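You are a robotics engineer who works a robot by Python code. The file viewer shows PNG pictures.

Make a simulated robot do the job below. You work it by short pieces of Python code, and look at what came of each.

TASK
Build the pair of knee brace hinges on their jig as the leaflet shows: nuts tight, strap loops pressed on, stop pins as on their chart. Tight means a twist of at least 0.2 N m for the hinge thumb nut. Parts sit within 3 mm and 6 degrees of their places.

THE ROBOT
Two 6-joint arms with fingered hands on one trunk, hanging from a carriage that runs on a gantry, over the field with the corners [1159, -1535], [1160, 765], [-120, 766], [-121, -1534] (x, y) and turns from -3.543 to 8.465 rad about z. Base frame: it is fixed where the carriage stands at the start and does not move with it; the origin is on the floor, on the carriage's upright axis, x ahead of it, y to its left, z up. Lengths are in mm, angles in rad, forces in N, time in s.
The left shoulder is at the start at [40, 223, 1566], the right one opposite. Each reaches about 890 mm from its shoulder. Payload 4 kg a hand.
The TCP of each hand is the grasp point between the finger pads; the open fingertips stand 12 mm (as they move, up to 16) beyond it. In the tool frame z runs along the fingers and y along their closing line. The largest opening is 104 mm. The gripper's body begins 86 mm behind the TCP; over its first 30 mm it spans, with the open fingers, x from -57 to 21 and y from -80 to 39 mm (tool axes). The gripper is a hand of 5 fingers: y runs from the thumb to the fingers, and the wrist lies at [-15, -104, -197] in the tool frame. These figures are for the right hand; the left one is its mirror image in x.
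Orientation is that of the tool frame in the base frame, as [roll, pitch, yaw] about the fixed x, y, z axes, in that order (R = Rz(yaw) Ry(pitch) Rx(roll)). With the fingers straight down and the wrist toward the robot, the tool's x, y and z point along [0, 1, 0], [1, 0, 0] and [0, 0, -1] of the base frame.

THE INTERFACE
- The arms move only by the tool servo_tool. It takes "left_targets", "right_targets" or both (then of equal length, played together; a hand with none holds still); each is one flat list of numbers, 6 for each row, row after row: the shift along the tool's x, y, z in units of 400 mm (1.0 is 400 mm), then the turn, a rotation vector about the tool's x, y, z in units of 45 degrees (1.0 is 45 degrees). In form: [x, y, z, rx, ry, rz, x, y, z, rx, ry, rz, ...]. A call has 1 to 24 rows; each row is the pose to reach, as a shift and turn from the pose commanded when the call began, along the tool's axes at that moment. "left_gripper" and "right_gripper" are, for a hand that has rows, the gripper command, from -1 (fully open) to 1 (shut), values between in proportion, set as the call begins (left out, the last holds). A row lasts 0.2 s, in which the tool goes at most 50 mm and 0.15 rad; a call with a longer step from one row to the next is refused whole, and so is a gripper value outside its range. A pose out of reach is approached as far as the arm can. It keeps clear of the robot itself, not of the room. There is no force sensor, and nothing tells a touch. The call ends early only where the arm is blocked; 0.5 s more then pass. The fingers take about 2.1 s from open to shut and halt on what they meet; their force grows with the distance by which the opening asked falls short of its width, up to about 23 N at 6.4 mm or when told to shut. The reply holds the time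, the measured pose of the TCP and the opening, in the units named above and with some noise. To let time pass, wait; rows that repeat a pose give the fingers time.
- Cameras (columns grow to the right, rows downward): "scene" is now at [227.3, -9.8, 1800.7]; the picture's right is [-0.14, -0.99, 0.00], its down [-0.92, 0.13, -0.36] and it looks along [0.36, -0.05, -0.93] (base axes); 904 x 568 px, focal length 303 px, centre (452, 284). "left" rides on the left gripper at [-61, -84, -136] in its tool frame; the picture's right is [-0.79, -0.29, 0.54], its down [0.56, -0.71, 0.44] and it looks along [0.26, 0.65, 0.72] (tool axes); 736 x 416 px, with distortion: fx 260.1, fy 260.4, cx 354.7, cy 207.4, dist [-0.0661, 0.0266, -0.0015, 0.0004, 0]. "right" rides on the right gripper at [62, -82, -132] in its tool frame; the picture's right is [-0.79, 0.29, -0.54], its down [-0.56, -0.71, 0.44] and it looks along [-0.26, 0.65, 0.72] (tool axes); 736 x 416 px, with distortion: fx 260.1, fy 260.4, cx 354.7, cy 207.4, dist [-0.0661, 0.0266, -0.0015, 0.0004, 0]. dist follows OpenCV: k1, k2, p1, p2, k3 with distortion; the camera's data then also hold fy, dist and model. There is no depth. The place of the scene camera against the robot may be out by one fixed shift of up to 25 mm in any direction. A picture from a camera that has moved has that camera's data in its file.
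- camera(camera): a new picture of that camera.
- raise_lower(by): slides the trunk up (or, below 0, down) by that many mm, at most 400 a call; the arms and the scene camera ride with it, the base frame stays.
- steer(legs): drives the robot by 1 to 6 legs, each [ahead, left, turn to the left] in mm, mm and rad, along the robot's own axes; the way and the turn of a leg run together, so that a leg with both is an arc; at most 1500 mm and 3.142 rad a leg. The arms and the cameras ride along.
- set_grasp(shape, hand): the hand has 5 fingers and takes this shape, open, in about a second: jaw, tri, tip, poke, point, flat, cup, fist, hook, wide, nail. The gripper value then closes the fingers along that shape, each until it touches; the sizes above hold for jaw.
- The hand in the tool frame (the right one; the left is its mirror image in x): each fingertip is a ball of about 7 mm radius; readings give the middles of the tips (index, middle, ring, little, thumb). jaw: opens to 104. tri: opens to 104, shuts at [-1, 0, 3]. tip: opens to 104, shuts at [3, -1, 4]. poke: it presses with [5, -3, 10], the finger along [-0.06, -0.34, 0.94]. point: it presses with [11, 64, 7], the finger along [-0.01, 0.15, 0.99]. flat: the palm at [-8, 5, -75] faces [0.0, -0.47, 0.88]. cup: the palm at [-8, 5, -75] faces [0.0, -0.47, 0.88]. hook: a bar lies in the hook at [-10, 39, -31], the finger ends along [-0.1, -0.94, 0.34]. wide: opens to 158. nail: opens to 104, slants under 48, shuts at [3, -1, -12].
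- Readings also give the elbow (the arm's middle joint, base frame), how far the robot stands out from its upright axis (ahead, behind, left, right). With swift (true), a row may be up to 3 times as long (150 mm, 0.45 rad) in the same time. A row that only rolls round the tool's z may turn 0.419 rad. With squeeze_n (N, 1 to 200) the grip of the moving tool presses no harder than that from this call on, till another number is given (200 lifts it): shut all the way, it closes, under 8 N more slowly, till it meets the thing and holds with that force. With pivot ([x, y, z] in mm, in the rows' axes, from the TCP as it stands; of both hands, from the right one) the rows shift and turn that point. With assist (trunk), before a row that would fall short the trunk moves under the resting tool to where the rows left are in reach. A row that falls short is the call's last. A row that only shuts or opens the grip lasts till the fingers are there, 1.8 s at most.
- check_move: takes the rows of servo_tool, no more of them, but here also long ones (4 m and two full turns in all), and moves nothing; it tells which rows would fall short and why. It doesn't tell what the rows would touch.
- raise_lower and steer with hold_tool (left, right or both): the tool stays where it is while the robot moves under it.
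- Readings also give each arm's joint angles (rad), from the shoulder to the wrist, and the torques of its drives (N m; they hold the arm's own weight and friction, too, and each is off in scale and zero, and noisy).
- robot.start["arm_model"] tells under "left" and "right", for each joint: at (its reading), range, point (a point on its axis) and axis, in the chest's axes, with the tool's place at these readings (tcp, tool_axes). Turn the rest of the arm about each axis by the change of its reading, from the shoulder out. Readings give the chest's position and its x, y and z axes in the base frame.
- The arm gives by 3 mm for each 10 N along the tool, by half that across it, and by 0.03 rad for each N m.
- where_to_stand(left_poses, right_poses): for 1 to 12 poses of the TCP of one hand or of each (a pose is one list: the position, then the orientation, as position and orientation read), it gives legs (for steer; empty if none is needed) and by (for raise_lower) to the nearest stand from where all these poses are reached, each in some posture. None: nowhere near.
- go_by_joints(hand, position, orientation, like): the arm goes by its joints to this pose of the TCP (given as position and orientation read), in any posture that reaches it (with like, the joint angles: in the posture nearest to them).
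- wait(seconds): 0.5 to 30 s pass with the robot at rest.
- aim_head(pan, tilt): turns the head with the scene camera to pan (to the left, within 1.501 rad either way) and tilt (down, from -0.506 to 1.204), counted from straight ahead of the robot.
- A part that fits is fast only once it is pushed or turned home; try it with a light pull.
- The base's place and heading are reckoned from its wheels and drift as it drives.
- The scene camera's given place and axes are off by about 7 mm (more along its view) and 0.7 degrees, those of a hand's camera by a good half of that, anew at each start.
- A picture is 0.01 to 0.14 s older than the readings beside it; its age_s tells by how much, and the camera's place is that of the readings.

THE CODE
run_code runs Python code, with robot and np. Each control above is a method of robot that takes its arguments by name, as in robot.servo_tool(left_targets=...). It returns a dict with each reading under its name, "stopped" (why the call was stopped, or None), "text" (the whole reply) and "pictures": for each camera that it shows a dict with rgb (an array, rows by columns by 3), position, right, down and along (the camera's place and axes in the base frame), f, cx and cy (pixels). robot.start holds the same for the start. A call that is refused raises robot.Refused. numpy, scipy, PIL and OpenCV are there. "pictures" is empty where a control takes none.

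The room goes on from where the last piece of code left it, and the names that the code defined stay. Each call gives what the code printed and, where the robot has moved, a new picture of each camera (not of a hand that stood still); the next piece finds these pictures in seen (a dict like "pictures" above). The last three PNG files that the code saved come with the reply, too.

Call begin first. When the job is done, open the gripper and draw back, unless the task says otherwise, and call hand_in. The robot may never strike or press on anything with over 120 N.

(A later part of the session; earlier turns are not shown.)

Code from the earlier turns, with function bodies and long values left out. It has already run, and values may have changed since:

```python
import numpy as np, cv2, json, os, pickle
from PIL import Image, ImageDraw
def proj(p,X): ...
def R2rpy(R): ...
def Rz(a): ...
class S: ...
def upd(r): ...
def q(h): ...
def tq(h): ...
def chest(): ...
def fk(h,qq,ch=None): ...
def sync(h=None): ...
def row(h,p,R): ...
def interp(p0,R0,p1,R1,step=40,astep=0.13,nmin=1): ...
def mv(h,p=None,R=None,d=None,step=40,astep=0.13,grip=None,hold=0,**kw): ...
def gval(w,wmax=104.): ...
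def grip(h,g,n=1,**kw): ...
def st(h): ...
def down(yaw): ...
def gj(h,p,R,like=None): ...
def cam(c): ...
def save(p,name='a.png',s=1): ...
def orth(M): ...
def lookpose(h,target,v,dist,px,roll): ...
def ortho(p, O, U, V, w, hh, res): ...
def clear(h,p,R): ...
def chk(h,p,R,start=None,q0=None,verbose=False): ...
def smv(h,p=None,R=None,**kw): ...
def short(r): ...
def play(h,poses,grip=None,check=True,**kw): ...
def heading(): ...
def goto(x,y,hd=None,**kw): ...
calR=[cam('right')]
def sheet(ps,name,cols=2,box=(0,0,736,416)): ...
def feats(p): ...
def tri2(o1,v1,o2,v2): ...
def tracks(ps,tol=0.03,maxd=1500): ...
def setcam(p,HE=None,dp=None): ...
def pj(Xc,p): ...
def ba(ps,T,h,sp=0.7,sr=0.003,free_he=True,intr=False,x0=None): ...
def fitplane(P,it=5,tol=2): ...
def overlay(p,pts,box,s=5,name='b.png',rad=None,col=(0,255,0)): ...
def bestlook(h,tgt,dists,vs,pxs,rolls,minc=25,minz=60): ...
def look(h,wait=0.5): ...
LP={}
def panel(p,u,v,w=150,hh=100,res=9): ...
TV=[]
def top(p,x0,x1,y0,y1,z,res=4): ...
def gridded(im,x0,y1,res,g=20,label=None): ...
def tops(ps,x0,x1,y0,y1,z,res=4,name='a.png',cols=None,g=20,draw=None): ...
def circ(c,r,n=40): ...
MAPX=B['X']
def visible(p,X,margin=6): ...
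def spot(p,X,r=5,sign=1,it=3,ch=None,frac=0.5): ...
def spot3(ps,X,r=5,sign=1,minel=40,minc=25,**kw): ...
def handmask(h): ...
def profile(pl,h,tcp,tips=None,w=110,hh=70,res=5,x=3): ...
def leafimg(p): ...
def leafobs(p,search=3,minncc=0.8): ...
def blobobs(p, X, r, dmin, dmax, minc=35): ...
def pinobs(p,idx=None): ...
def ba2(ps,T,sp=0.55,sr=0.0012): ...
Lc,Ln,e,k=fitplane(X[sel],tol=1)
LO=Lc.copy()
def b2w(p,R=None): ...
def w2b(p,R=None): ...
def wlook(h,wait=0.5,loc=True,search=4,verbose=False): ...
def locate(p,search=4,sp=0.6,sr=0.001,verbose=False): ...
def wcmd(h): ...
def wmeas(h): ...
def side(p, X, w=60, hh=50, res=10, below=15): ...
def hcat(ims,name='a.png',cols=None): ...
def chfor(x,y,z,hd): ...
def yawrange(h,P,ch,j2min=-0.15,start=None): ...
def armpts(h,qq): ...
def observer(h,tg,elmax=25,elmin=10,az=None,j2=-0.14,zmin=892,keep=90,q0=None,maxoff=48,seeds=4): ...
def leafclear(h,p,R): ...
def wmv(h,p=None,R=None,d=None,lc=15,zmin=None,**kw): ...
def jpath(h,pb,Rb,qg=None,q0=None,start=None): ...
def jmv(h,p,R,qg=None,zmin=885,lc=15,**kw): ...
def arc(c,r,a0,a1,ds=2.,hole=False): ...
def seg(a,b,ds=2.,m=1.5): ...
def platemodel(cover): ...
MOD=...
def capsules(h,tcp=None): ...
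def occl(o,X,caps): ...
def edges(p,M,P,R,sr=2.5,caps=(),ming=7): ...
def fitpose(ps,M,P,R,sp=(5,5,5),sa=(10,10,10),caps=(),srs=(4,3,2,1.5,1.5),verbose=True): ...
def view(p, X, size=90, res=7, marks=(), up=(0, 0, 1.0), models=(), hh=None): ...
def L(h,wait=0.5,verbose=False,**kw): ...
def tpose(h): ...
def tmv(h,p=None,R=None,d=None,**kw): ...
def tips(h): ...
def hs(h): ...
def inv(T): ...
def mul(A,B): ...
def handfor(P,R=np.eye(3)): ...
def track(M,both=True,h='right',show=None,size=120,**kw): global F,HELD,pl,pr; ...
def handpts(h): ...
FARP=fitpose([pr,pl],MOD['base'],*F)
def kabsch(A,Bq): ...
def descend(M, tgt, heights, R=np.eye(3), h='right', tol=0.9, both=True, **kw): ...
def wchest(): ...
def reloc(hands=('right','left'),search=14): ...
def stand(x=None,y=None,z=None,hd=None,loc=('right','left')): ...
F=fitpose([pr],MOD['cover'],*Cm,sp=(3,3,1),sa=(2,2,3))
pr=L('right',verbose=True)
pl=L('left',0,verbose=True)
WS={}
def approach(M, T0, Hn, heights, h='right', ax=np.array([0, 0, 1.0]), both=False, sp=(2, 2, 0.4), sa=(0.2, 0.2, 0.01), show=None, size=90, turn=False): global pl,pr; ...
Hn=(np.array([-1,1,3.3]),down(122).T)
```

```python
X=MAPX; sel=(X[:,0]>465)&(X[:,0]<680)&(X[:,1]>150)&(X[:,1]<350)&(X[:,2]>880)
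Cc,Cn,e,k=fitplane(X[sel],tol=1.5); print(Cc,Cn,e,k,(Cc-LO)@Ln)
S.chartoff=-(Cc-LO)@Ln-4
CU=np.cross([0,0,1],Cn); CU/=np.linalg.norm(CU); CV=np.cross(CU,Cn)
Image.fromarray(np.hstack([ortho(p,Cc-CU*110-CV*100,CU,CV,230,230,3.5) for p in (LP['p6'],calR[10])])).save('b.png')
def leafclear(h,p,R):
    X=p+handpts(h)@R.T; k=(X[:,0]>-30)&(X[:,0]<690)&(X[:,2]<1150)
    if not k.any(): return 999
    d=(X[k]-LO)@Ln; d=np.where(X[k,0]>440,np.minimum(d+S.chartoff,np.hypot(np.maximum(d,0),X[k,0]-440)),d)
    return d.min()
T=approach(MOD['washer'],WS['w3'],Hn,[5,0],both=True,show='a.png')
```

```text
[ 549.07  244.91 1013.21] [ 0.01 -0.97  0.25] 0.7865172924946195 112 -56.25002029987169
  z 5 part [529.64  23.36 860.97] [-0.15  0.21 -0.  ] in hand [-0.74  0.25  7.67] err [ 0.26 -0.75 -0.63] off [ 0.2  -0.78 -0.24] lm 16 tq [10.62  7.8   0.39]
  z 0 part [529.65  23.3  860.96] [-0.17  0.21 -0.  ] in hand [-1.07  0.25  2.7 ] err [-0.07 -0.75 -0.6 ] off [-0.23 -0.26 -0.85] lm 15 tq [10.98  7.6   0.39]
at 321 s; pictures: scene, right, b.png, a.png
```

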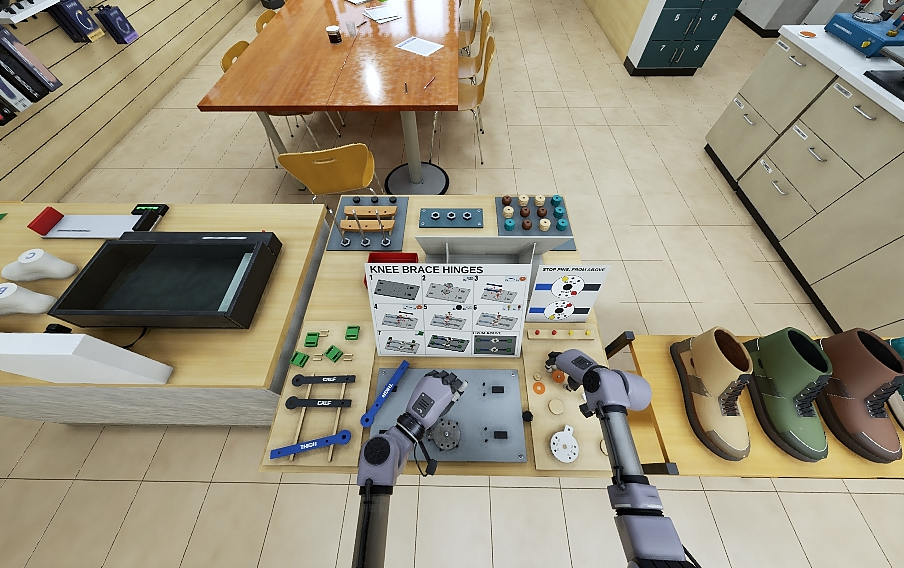

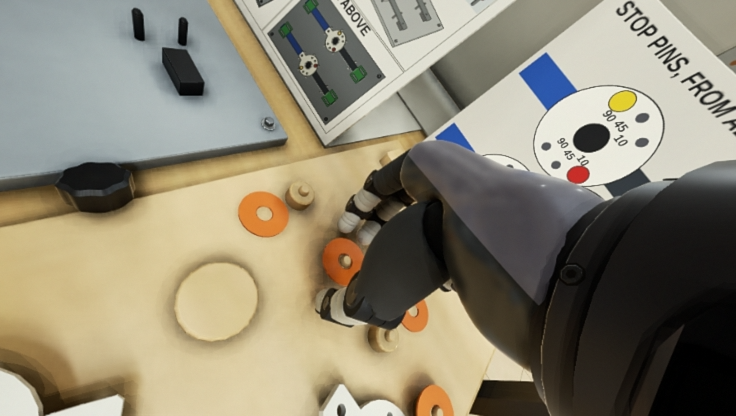

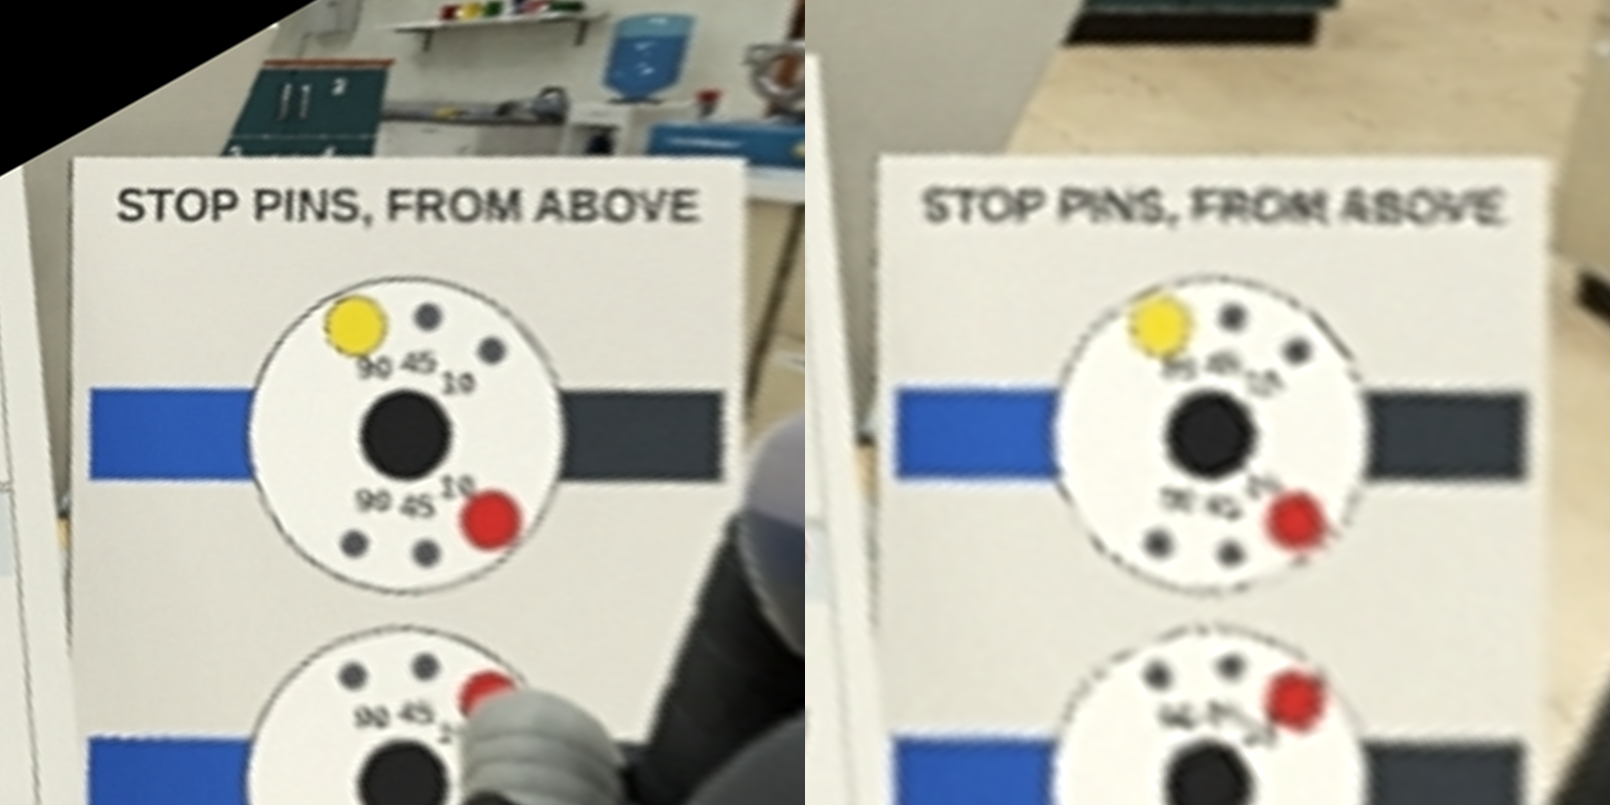

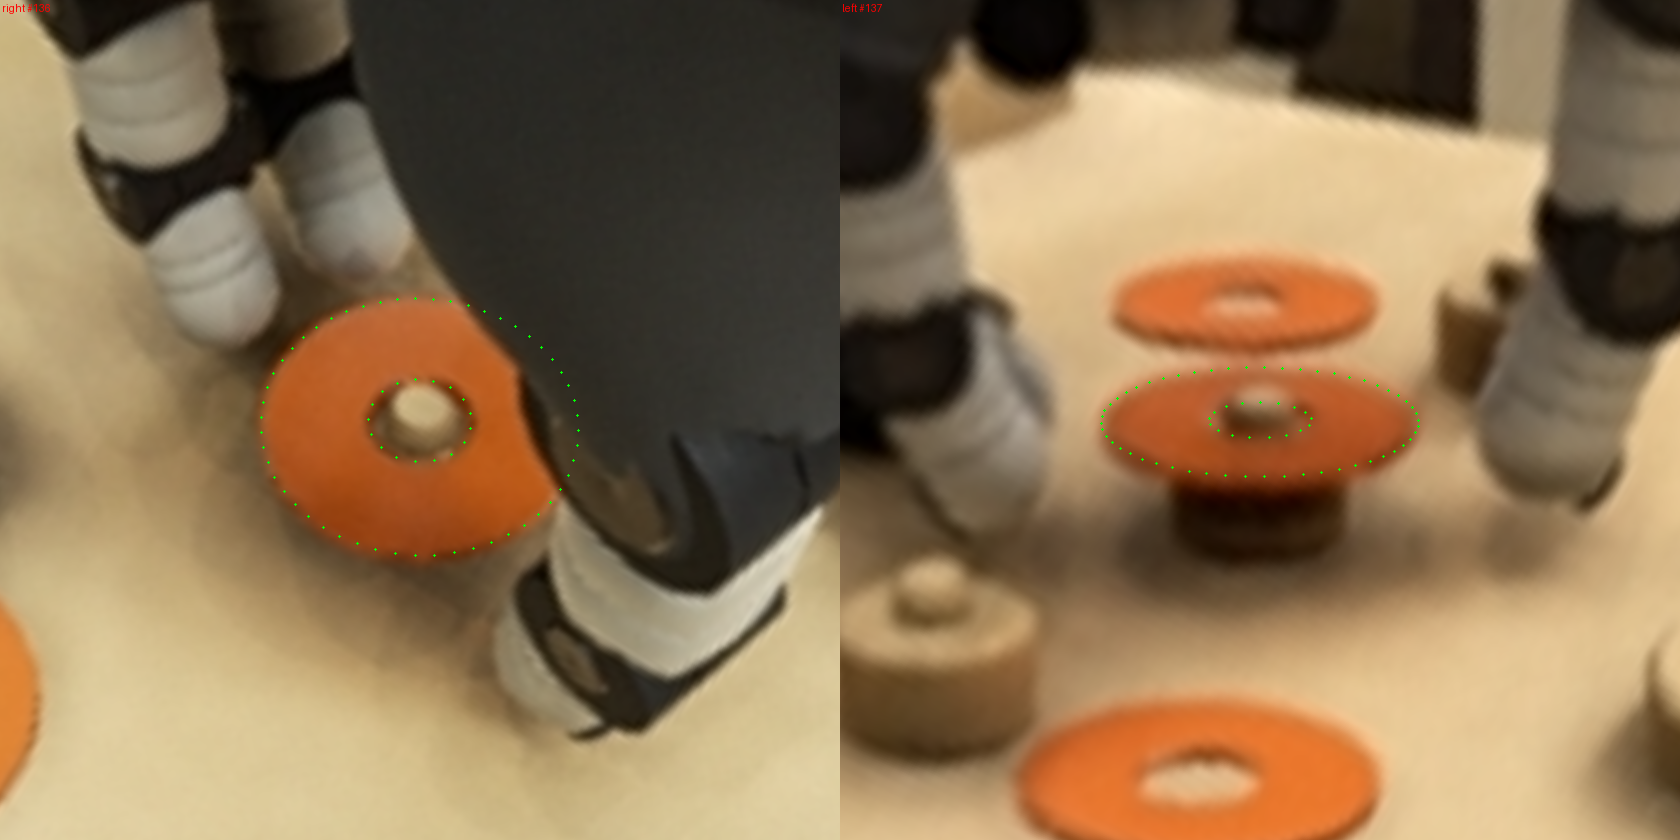

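```python
def leafclear(h,p,R):
    X=p+handpts(h)@R.T; k=(X[:,0]>-30)&(X[:,0]<690)&(X[:,2]<1150)
    if not k.any(): return 999
    X=X[k]; d=(X-LO)@Ln; d=np.where(X[:,0]>440,np.minimum((X-Cc)@Cn,np.hypot(np.maximum(d,0),X[:,0]-440)),d)
    return d.min()
tmv('right',d=[0,0,0.7])
grip('right',1,squeeze_n=4); upd(robot.wait(seconds=0.5)); pr=L('right'); hs('right')
HELD=mul(inv(pr['tw']),T); track(MOD['washer'],sa=(5,5,.01))
tmv('right',d=[0,0,16],step=4); track(MOD['washer'],sa=(8,8,.01),show='a.png',size=80); hs('right')
```

```text
right t 323.3 meas-cmd [-0.97 -1.36 -0.64] [-0.03  0.21  0.28] w 24.5 tq [10.96  2.95  7.7  -0.35  0.41 -0.08] tips [[7.4, 18.0, 3.2], [-9.6, 20.4, 4.3], [1.2, -22.4, 2.8]]
fit P [531.2   22.16 863.08] tilt/yaw [ 1.78 -1.34 -0.02] sd [0.14 0.3  0.32 1.16 1.38 0.01] n [21, 30] med 0.43
   held [-2.42 -1.87  1.58] off [-0.96 -0.33 -0.53] lm [16, 18] w 24.4 tq [11.04  2.93  7.82 -0.42  0.45 -0.11]
fit P [531.59  22.58 878.92] tilt/yaw [-0.16  3.81 -0.04] sd [0.12 0.29 0.26 0.94 1.   0.01] n [19, 30] med 0.27
   held [-3.06 -1.7   2.49] off [-1.02 -0.4   0.2 ] lm [21, 18] w 24.4 tq [10.91  2.59  7.69 -0.31  0.41 -0.09]
right t 325.5 meas-cmd [-0.47 -1.46  0.76] [-0.13  0.15  0.28] w 24.4 tq [10.91  2.59  7.69 -0.31  0.41 -0.09] tips [[7.4, 18.0, 3.2], [-9.6, 20.4, 4.3], [-0.1, -21.6, 2.6]]
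at 326 s; pictures: scene, right, a.png
```

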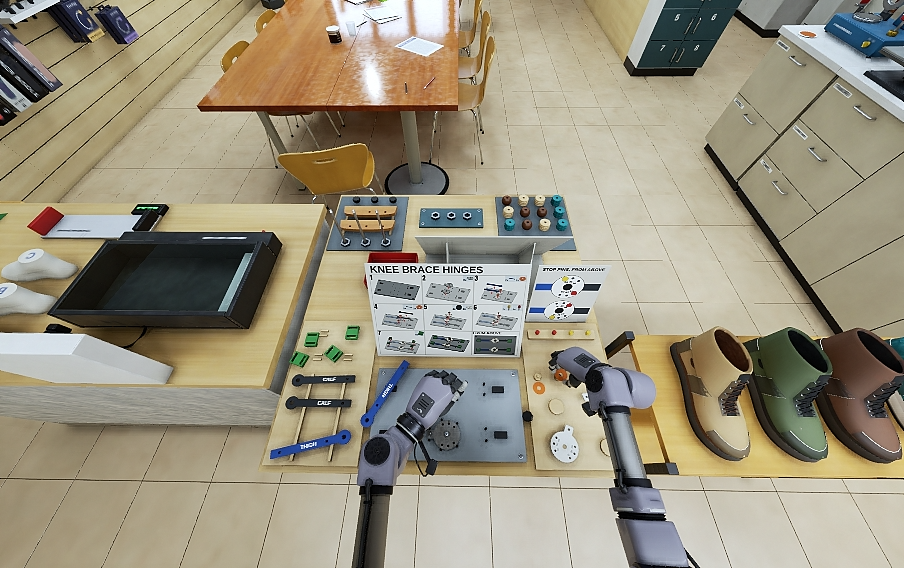

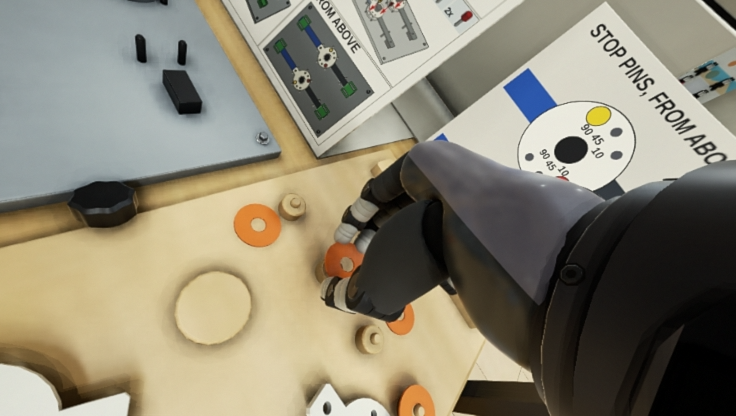

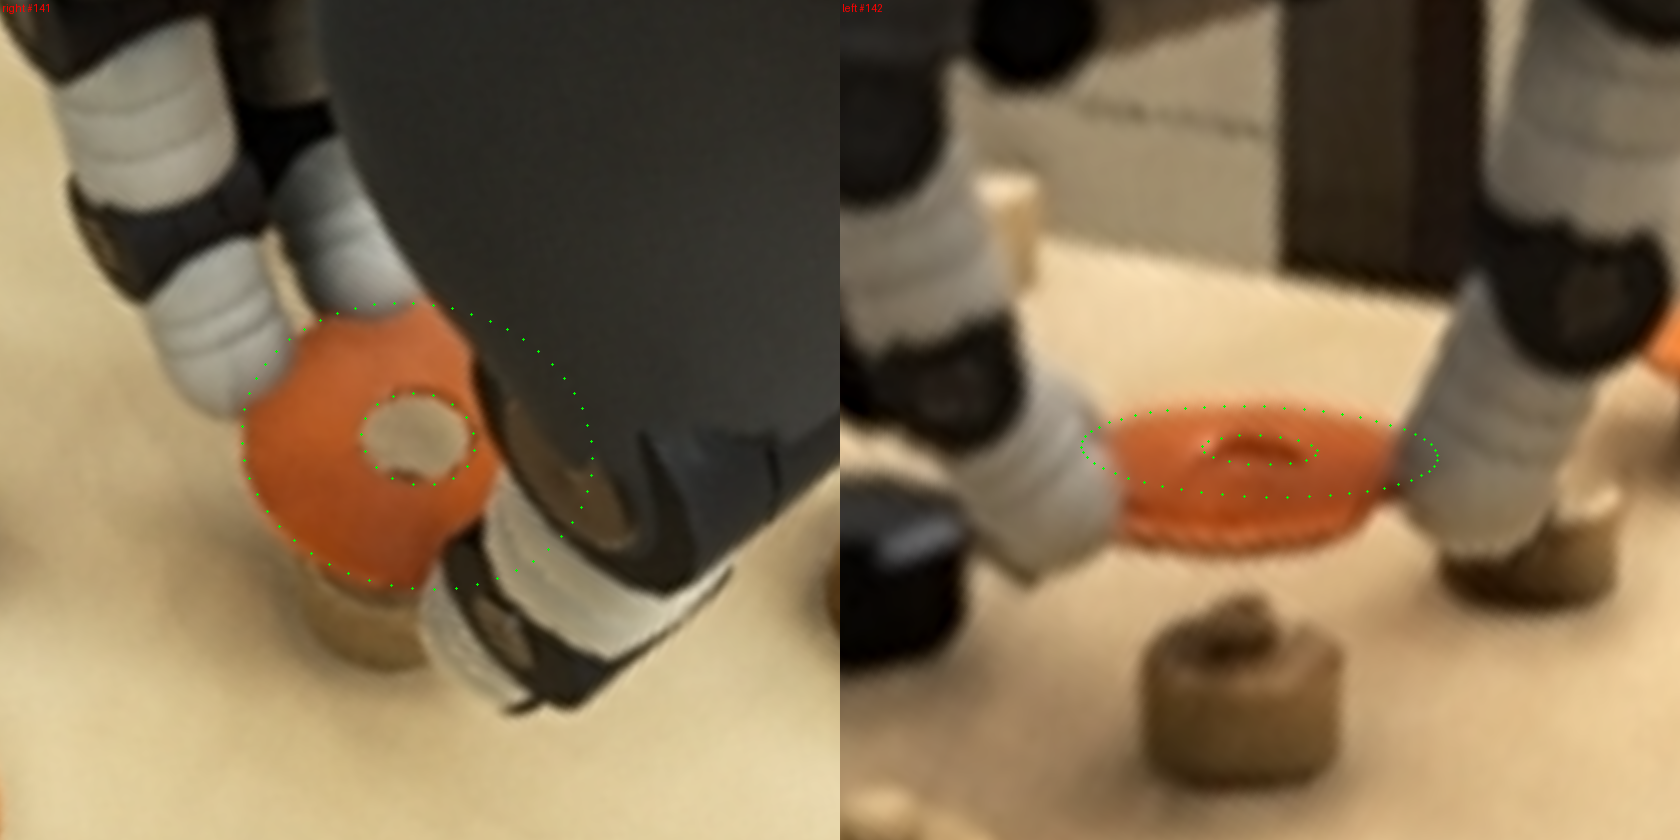

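```python
tmv('right',[500,-30,935],step=20)
stand(27,-490,1490)
print(wcmd('left')[0],wcmd('right')[0])
oLf=observer('left',(220,-70,870),zmin=900,maxoff=40,q0=q('left'),seeds=1,elmax=24)
jmv('left',*oLf,zmin=890)
tgt=np.r_[FARP[0][:2],858.5]
def keepyaw(): return Rz(np.degrees(R2rpy(mul(tpose('right'),HELD)[1])[2]))
RW=keepyaw()
tmv('right',*handfor(tgt+[0,0,50],RW)); tmv('right',*handfor(tgt+[0,0,28],RW),step=10)
track(MOD['washer'],sa=(5,5,.01),show='a.png',size=80)
```

```text
stand [  23.9  -489.53 1489.88] hd 90.00
  reloc right n 58 med 0.03 dp [-0.28  2.4  -1.16] [-0.06 -0.13 -0.06]
  reloc left n 117 med 0.06 dp [ 0.47  0.83 -1.06] [-0.03  0.02 -0.06]
  WB yaw -0.08 shift at the jig [-0.    0.53 -0.83] chest [  23.54 -487.81 1488.77]
[ -0.16 -39.08 981.57] [254.93 -49.02 935.57]
observer left p [100.75  15.79 943.02] d 246 px 576 227 el 18 az 9 cost 188 zmin 900 x range -198.0 125.0 q [ 0.31 -0.14  0.    0.85  1.71 -1.08 -2.06]
fit P [218.31 -14.27 888.74] tilt/yaw [ 0.19 -4.32 -0.23] sd [0.1  0.26 0.2  0.96 0.79 0.01] n [20, 23] med 0.39
   held [-2.63 -2.2   1.04] off [-1.25  0.1   0.8 ] lm [39, 7] w 26.5 tq [ 9.42 -1.41  8.03 -0.41  0.44 -0.07]
at 334 s; pictures: scene, right, left, a.png
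```

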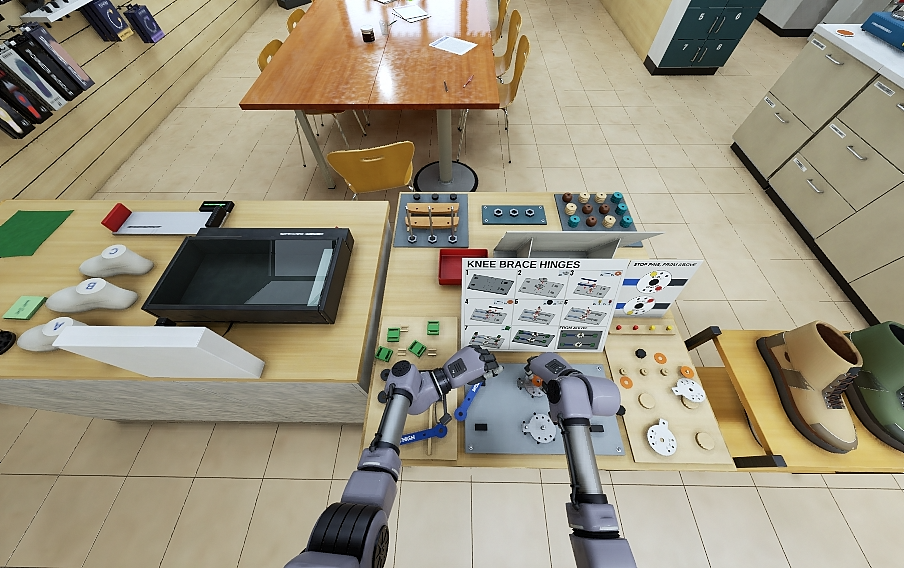

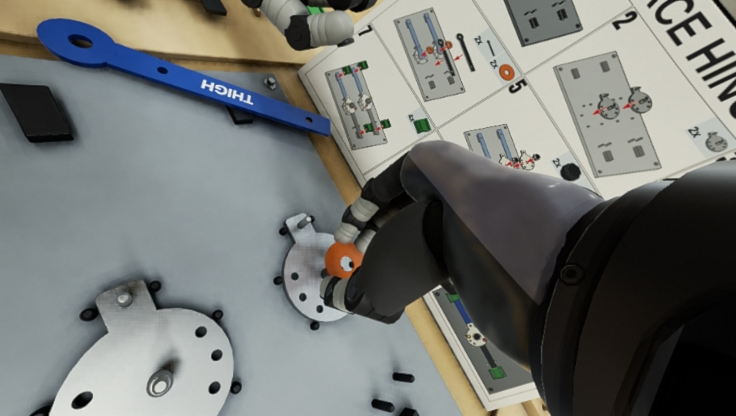

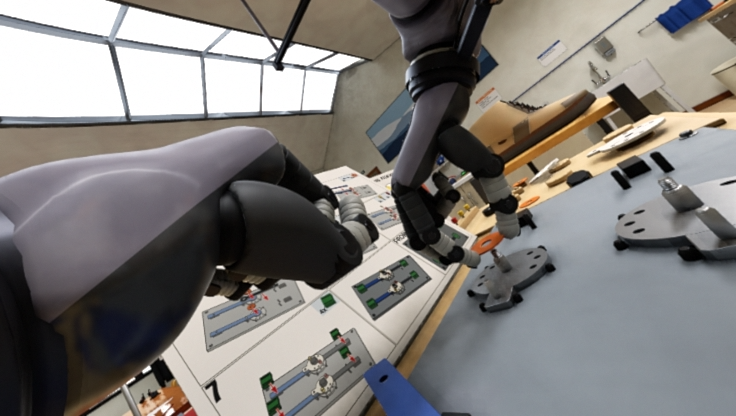

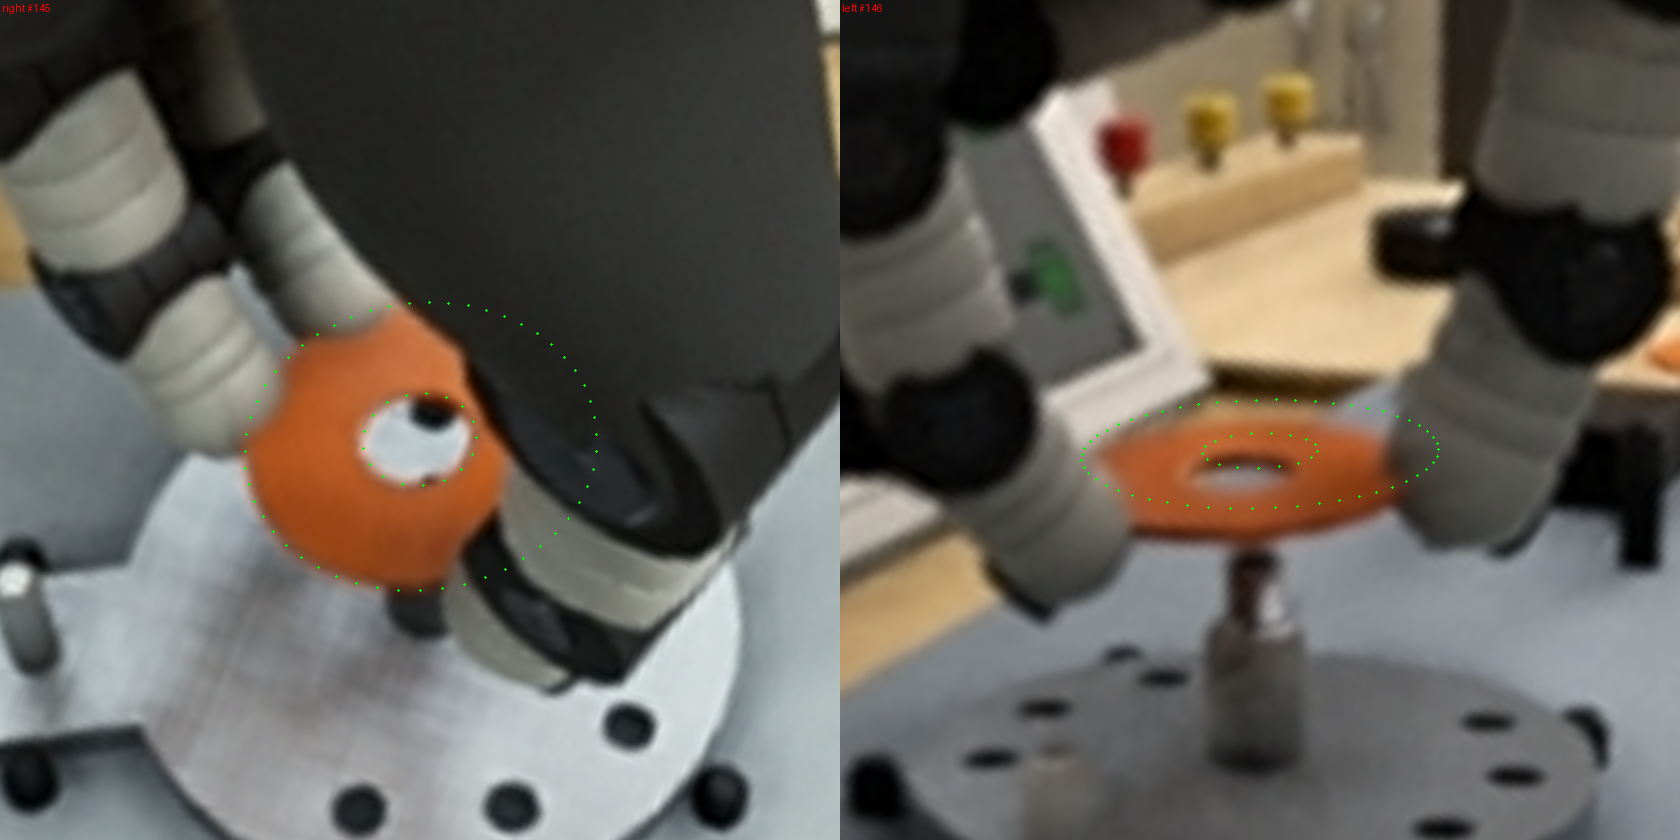

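```python
lib18=r'''
edges_gray=edges
def edges(p,M,P,R,sr=2.5,caps=(),ming=7):
    if 'chan' not in M: return edges_gray(p,M,P,R,sr,caps,ming)
    E=M['E']; o=p['position']; ez=E[:,5] if E.shape[1]>5 else np.zeros(len(E)); et=E[:,6] if E.shape[1]>6 else np.full(len(E),M['t'])
    Xl=np.c_[E[:,:2],ez]; N=np.c_[E[:,2:4],np.zeros(len(E))]@R.T; X=P+Xl@R.T; hole=E[:,4]>0
    front=((o-X)*N).sum(1)>0
    Xl=Xl-np.c_[0*et,0*et,et]*front[:,None]; X=P+Xl@R.T
    u0=proj(p,X); tn=proj(p,X+np.cross(R[:,2],N)*.3)-u0; tn/=np.linalg.norm(tn,axis=1)[:,None]+1e-9; nn=np.c_[tn[:,1],-tn[:,0]]
    sg=np.sign(((proj(p,X+N*.3)-u0)*nn).sum(1)); nn*=sg[:,None]
    v=(o-X)/np.linalg.norm(o-X,axis=1)[:,None]; cosv=v@R[:,2]
    k=~hole|(M.get('holed',10)*cosv-et*np.sqrt(1-cosv**2)>M.get('holemin',3.0))
    k&=(u0[:,0]>5)&(u0[:,0]<730)&(u0[:,1]>5)&(u0[:,1]<410)
    m=np.ones((416,736),np.uint8); poly=[(400,150),(736,130),(736,416),(530,416),(440,290)] if p['cam']=='right' else [(0,160),(250,115),(280,135),(220,290),(100,416),(0,416)]
    if p.get('shape')=='fist': poly=[(0,160),(250,115),(300,135),(388,200),(388,260),(330,300),(200,320),(100,416),(0,416)] if p['cam']=='left' else [(736,130),(405,135),(325,185),(325,250),(400,300),(460,310),(530,416),(736,416)]
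    cv2.fillPoly(m,[np.array(poly)],0); k&=m[np.clip(u0[:,1],0,415).astype(int),np.clip(u0[:,0],0,735).astype(int)]>0
    cp=list(caps)+list(p.get('caps',[]))
    if len(cp): k&=~occl(o,X,[(a,b,r-M.get('shrink',0)) for a,b,r in cp])
    Xl,nn,u0=Xl[k],nn[k],u0[k]
    if len(Xl)==0: return Xl,nn,u0,np.zeros(0)
    key='ch_'+M['chan']
    if key not in p: p[key]=CHAN[M['chan']](p['rgb'].astype(np.float32)).astype(np.float32)
    s=np.arange(-sr-1,sr+1.01,.25); U=(u0[:,None]+s[None,:,None]*nn[:,None]).astype(np.float32); tt=np.c_[-nn[:,1],nn[:,0]][:,None].astype(np.float32)
    V=sum(cv2.remap(p[key],(U+a*tt)[...,0].astype(np.float32),(U+a*tt)[...,1].astype(np.float32),cv2.INTER_CUBIC) for a in(-.5,0,.5))/3
    G=V[:,:-4]-V[:,4:]; sg=s[2:-2]
    pk=np.zeros_like(G,bool); pk[:,1:-1]=(G[:,1:-1]>=G[:,:-2])&(G[:,1:-1]>G[:,2:])
    sc=G*pk*np.exp(-.5*(sg[None]/(sr*1.2))**2); j=np.clip(sc.argmax(1),1,len(sg)-2); i=np.arange(len(G))
    a,b,c=G[i,j-1],G[i,j],G[i,j+1]; d=sg[j]+.25*np.clip((a-c)/(2*(a-2*b+c)-1e-9),-1,1); k=(sc.max(1)>0)&(b>M.get('ming',7))
    return Xl[k],nn[k],(u0+d[:,None]*nn)[k],np.clip(b/20,.3,1)[k]
CHAN=dict(orange=lambda a:(a[...,0]-a[...,1])/(a[...,0]+60)*250,blue=lambda a:(a[...,2]-a[...,0])/(a[...,2]+60)*250,green=lambda a:(a[...,1]-a[...,0])/(a[...,1]+60)*250,
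          dark=lambda a:-a.mean(2),light=lambda a:a[...,2],red=lambda a:(a[...,0]-a[...,1])/(a[...,0]+60)*250,yellow=lambda a:(a[...,1]-a[...,2])/(a[...,1]+60)*250)
_cam=cam
def cam(c):
    p=_cam(c)
    if c!='scene': p['shape']=S.r[c+'_shape']
    return p
'''
open('lib18.py','w').write(lib18); exec(lib18)
MOD['washer'].update(chan='orange',holed=11,shrink=1.5,t=1.2)
for n in ('w1','w2','w4'):
    fitpose([p for p in [TV[0],TV[1],S.pics[87],S.pics[89],S.pics[129]] if visible(p,WS[n][0],20)],MOD['washer'],*WS[n],sa=(.3,.3,.01))
oLf=observer('left',(220,-60,870),zmin=900,maxoff=42,az=(27,3),q0=q('left'),seeds=1,elmax=24)
jmv('left',*oLf,zmin=890)
track(MOD['washer'],sa=(5,5,.01),sp=(3,3,3),srs=(6,4,3,2,1.5),show='a.png',size=80)
```

```text
fit P [473.55  -5.29 848.57] tilt/yaw [-0.17  0.1  -0.  ] sd [0.03 0.05 0.06 0.18 0.19 0.01] n [70, 70, 46, 70, 70] med 0.22
fit P [592.38  65.42 848.56] tilt/yaw [-0.26  0.08  0.  ] sd [0.06 0.09 0.1  0.18 0.2  0.01] n [70, 70, 59, 70, 53] med 0.19
fit P [644.78  21.29 861.13] tilt/yaw [ 0.46 -0.9  -0.  ] sd [0.11 0.12 0.13 0.21 0.22 0.01] n [70, 64, 66, 53] med 0.37
observer left p [ 83.4  -19.73 970.54] d 260 px 583 275 el 19 az 24 cost 193 zmin 900 x range -202.0 107.0 q [ 0.05 -0.14  0.    1.2   1.85 -1.01 -2.11]
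fit P [218.69 -12.3  886.63] tilt/yaw [-1.71 -3.57 -0.12] sd [0.09 0.11 0.07 0.34 0.33 0.01] n [33, 31] med 0.17
   held [-3.88 -0.62  3.24] off [-1.23  0.08  0.88] lm [39, 19] w 26.4 tq [ 9.26 -1.71  7.76 -0.41  0.43 -0.07]
at 336 s; pictures: scene, left, a.png
```

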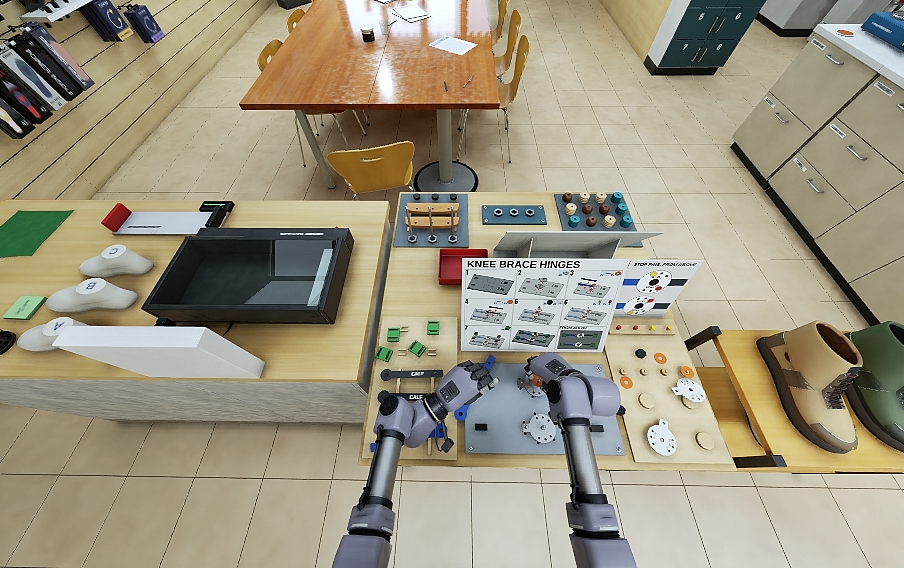

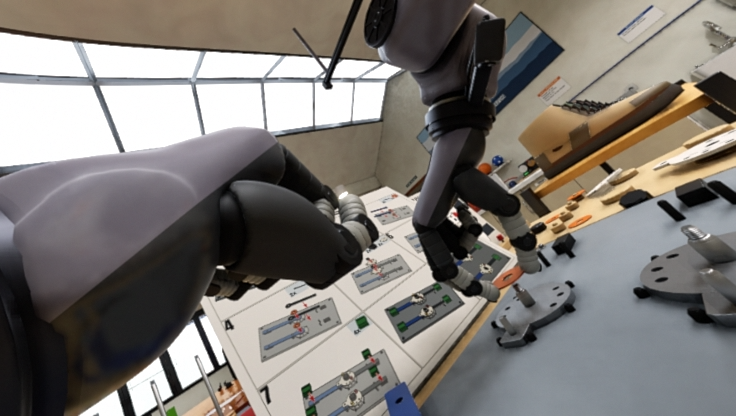

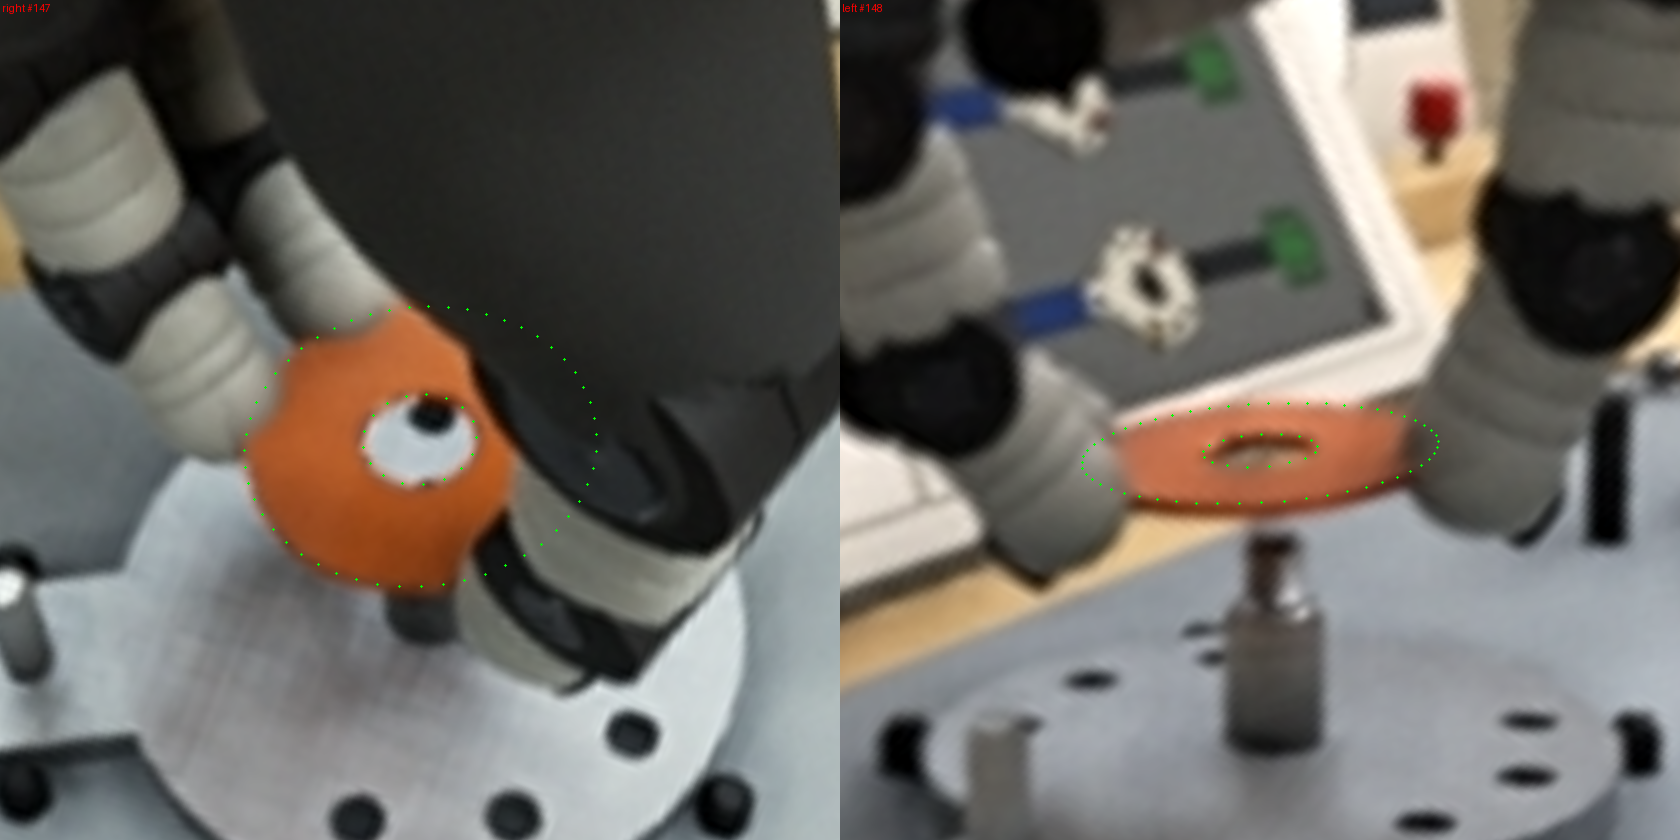

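```python
def descendp(M,tgt,heights,HR,h='right',tol=0.9,both=True,blk=1.8,**kw):
    # as descend, but the hand keeps the orientation HR and only the part's origin is steered
    offs=[S.off[h][0]]; tgt=np.array(tgt,float)
    for z in heights:
        gate=isinstance(z,tuple); z=z[0] if gate else z
        for k in range(5 if gate else 1):
            S.off[h]=(np.mean(offs[-4:],0)*.7+offs[-1]*.3,S.off[h][1])
            tmv(h,tgt+[0,0,z]-HR@HELD[0],HR,step=3); track(M,both=both,h=h,**kw); offs.append(S.off[h][0])
            e=F[0]-tgt; print('   z',z,'err',e)
            if not gate or np.hypot(*e[:2])<tol: break
        else: raise RuntimeError('not centred')
        if e[2]-z>blk: print('   blocked?'); return False
    return True
tgt=np.r_[FARP[0][:2],858.5]
ok=descendp(MOD['washer'],tgt,[(23,),(16,),10.5],down(122),sa=(4,4,.01),show='a.png',size=80); print(ok)
```

```text
fit P [220.23 -12.8  881.9 ] tilt/yaw [-0.57 -0.15 -0.13] sd [0.08 0.12 0.08 0.43 0.33 0.01] n [34, 29] med 0.23
   held [-3.48 -0.6   3.06] off [-0.39  1.14  1.08] lm [40, 21] w 26.4 tq [ 9.25 -0.5   7.92 -0.32  0.42 -0.1 ]
   z 23 err [ 0.49  0.9  23.4 ]
fit P [220.66 -13.66 880.86] tilt/yaw [-0.26 -0.16 -0.14] sd [0.08 0.12 0.08 0.39 0.34 0.01] n [32, 30] med 0.18
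   held [-3.91 -0.67  2.92] off [-0.18  0.61  0.21] lm [40, 21] w 25.8 tq [ 9.62 -0.49  7.81 -0.35  0.43 -0.09]
   z 23 err [ 0.91  0.03 22.36]
fit P [219.53 -13.94 880.78] tilt/yaw [-0.56  0.45 -0.63] sd [0.08 0.11 0.08 0.41 0.32 0.01] n [32, 30] med 0.19
   held [-3.91 -0.72  2.97] off [-0.72  0.45 -0.07] lm [38, 20] w 25.8 tq [ 9.26 -0.72  7.83 -0.33  0.43 -0.08]
   z 23 err [-0.22 -0.24 22.28]
fit P [219.65 -13.98 874.54] tilt/yaw [-0.77 -0.52 -0.13] sd [0.09 0.12 0.08 0.35 0.34 0.01] n [34, 29] med 0.25
   held [-3.69 -0.86  2.69] off [-0.64  0.48  0.1 ] lm [37, 21] w 25.7 tq [ 9.56 -0.31  7.74 -0.36  0.41 -0.04]
   z 16 err [-0.1  -0.29 16.04]
fit P [219.47 -12.95 868.99] tilt/yaw [-0.01 -0.26 -0.11] sd [0.1  0.12 0.08 0.35 0.34 0.01] n [30, 30] med 0.21
   held [-3.48 -0.55  2.77] off [-0.46  1.18  0.32] lm [37, 21] w 25.7 tq [ 9.51 -0.44  7.75 -0.32  0.42 -0.1 ]
   z 10.5 err [-0.27  0.75 10.49]
True
at 341 s; pictures: scene, right, a.png
```

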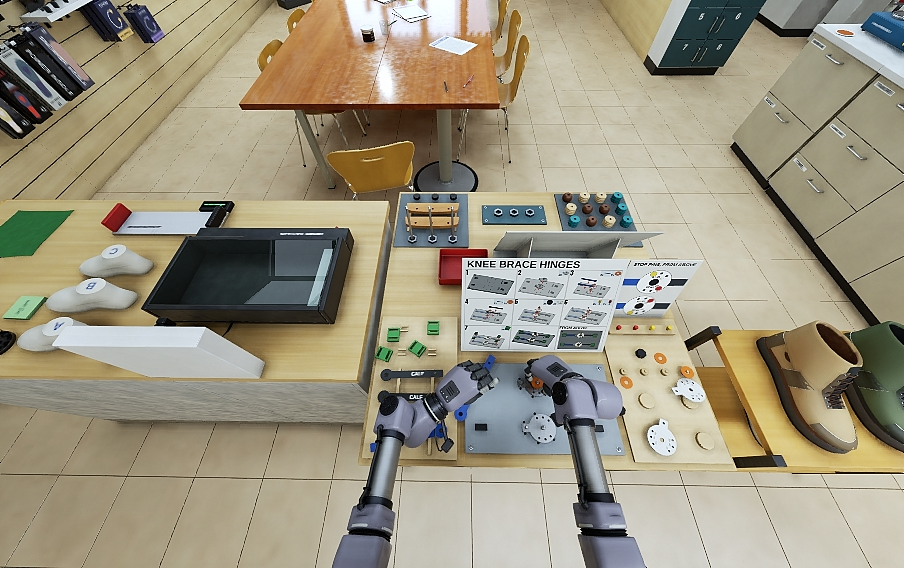

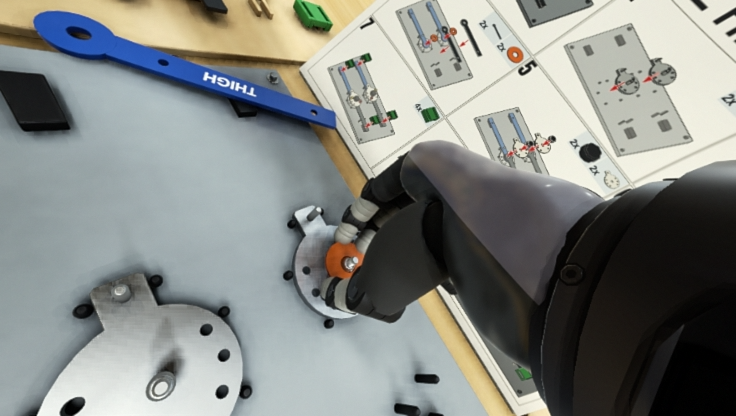

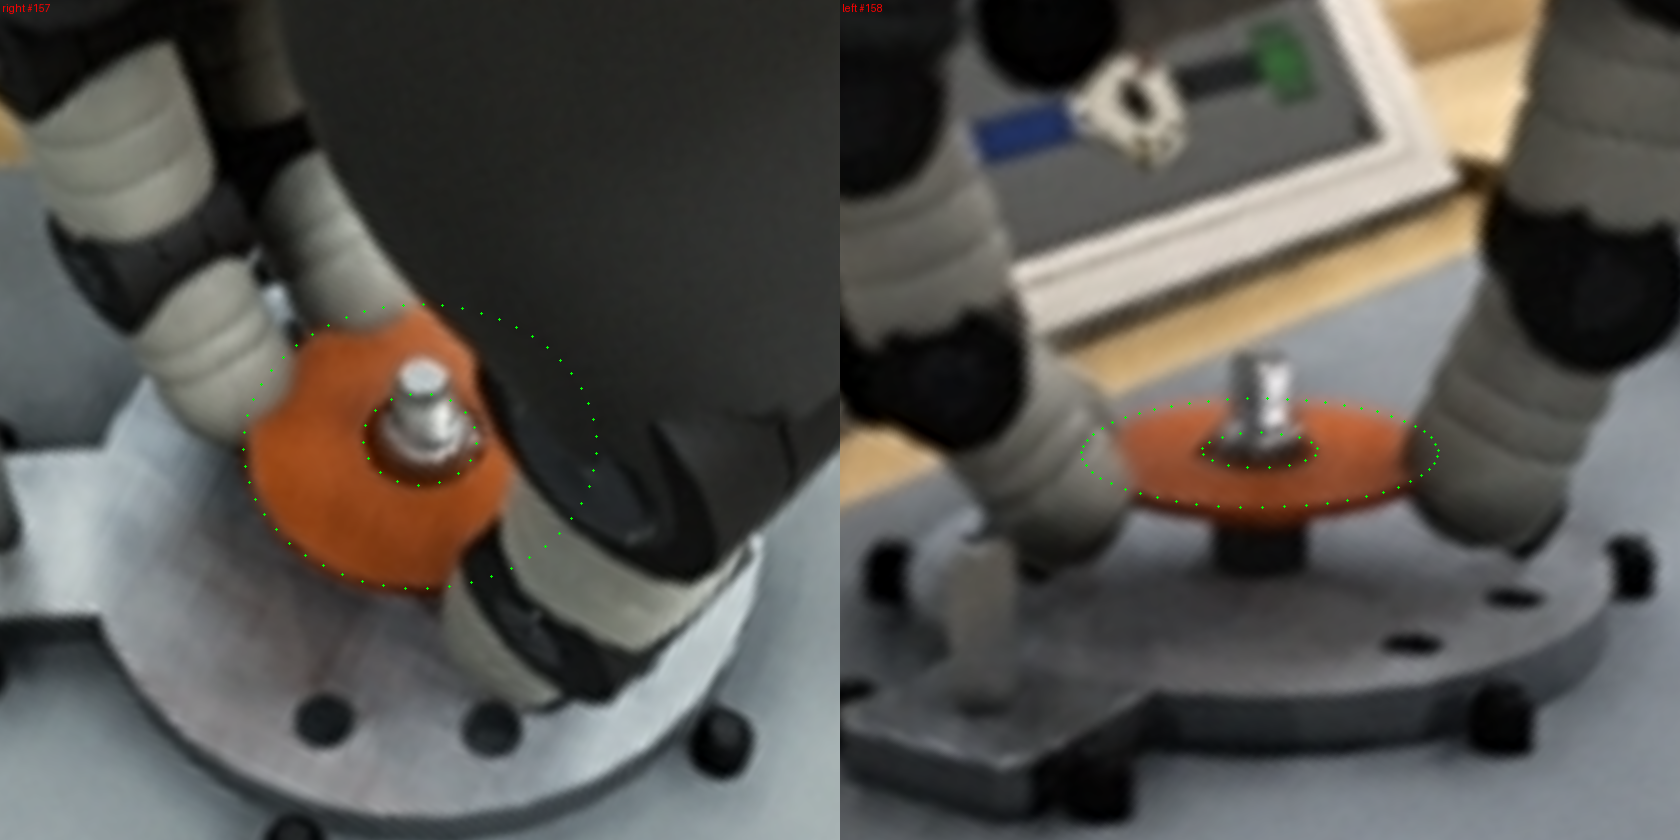

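```python
tmv('right',d=[0,0,0.3]); grip('right',gval(44)); upd(robot.wait(seconds=0.5)); tmv('right',d=[0,0,40],step=10)
pr=L('right'); pl=L('left',0)
Wf=fitpose([pr,pl],MOD['washer'],tgt,np.eye(3),sa=(5,5,.01))
FARP=fitpose([pr,pl],MOD['base'],*FARP,sp=(1,1,.3),sa=(.2,.2,1))
hcat([view(p,tgt,90,9,models=[(MOD['washer'],*Wf)]) for p in (pr,pl)])
```

```text
fit P [219.61 -12.89 859.15] tilt/yaw [-0.12 -0.03  0.  ] sd [0.08 0.07 0.07 0.25 0.25 0.01] n [52, 50] med 0.14
fit P [219.78 -13.01 857.43] tilt/yaw [-0.09 -0.2   0.08] sd [0.06 0.05 0.05 0.08 0.08 0.11] n [148, 195] med 0.20
at 346 s; pictures: scene, right, a.png
```

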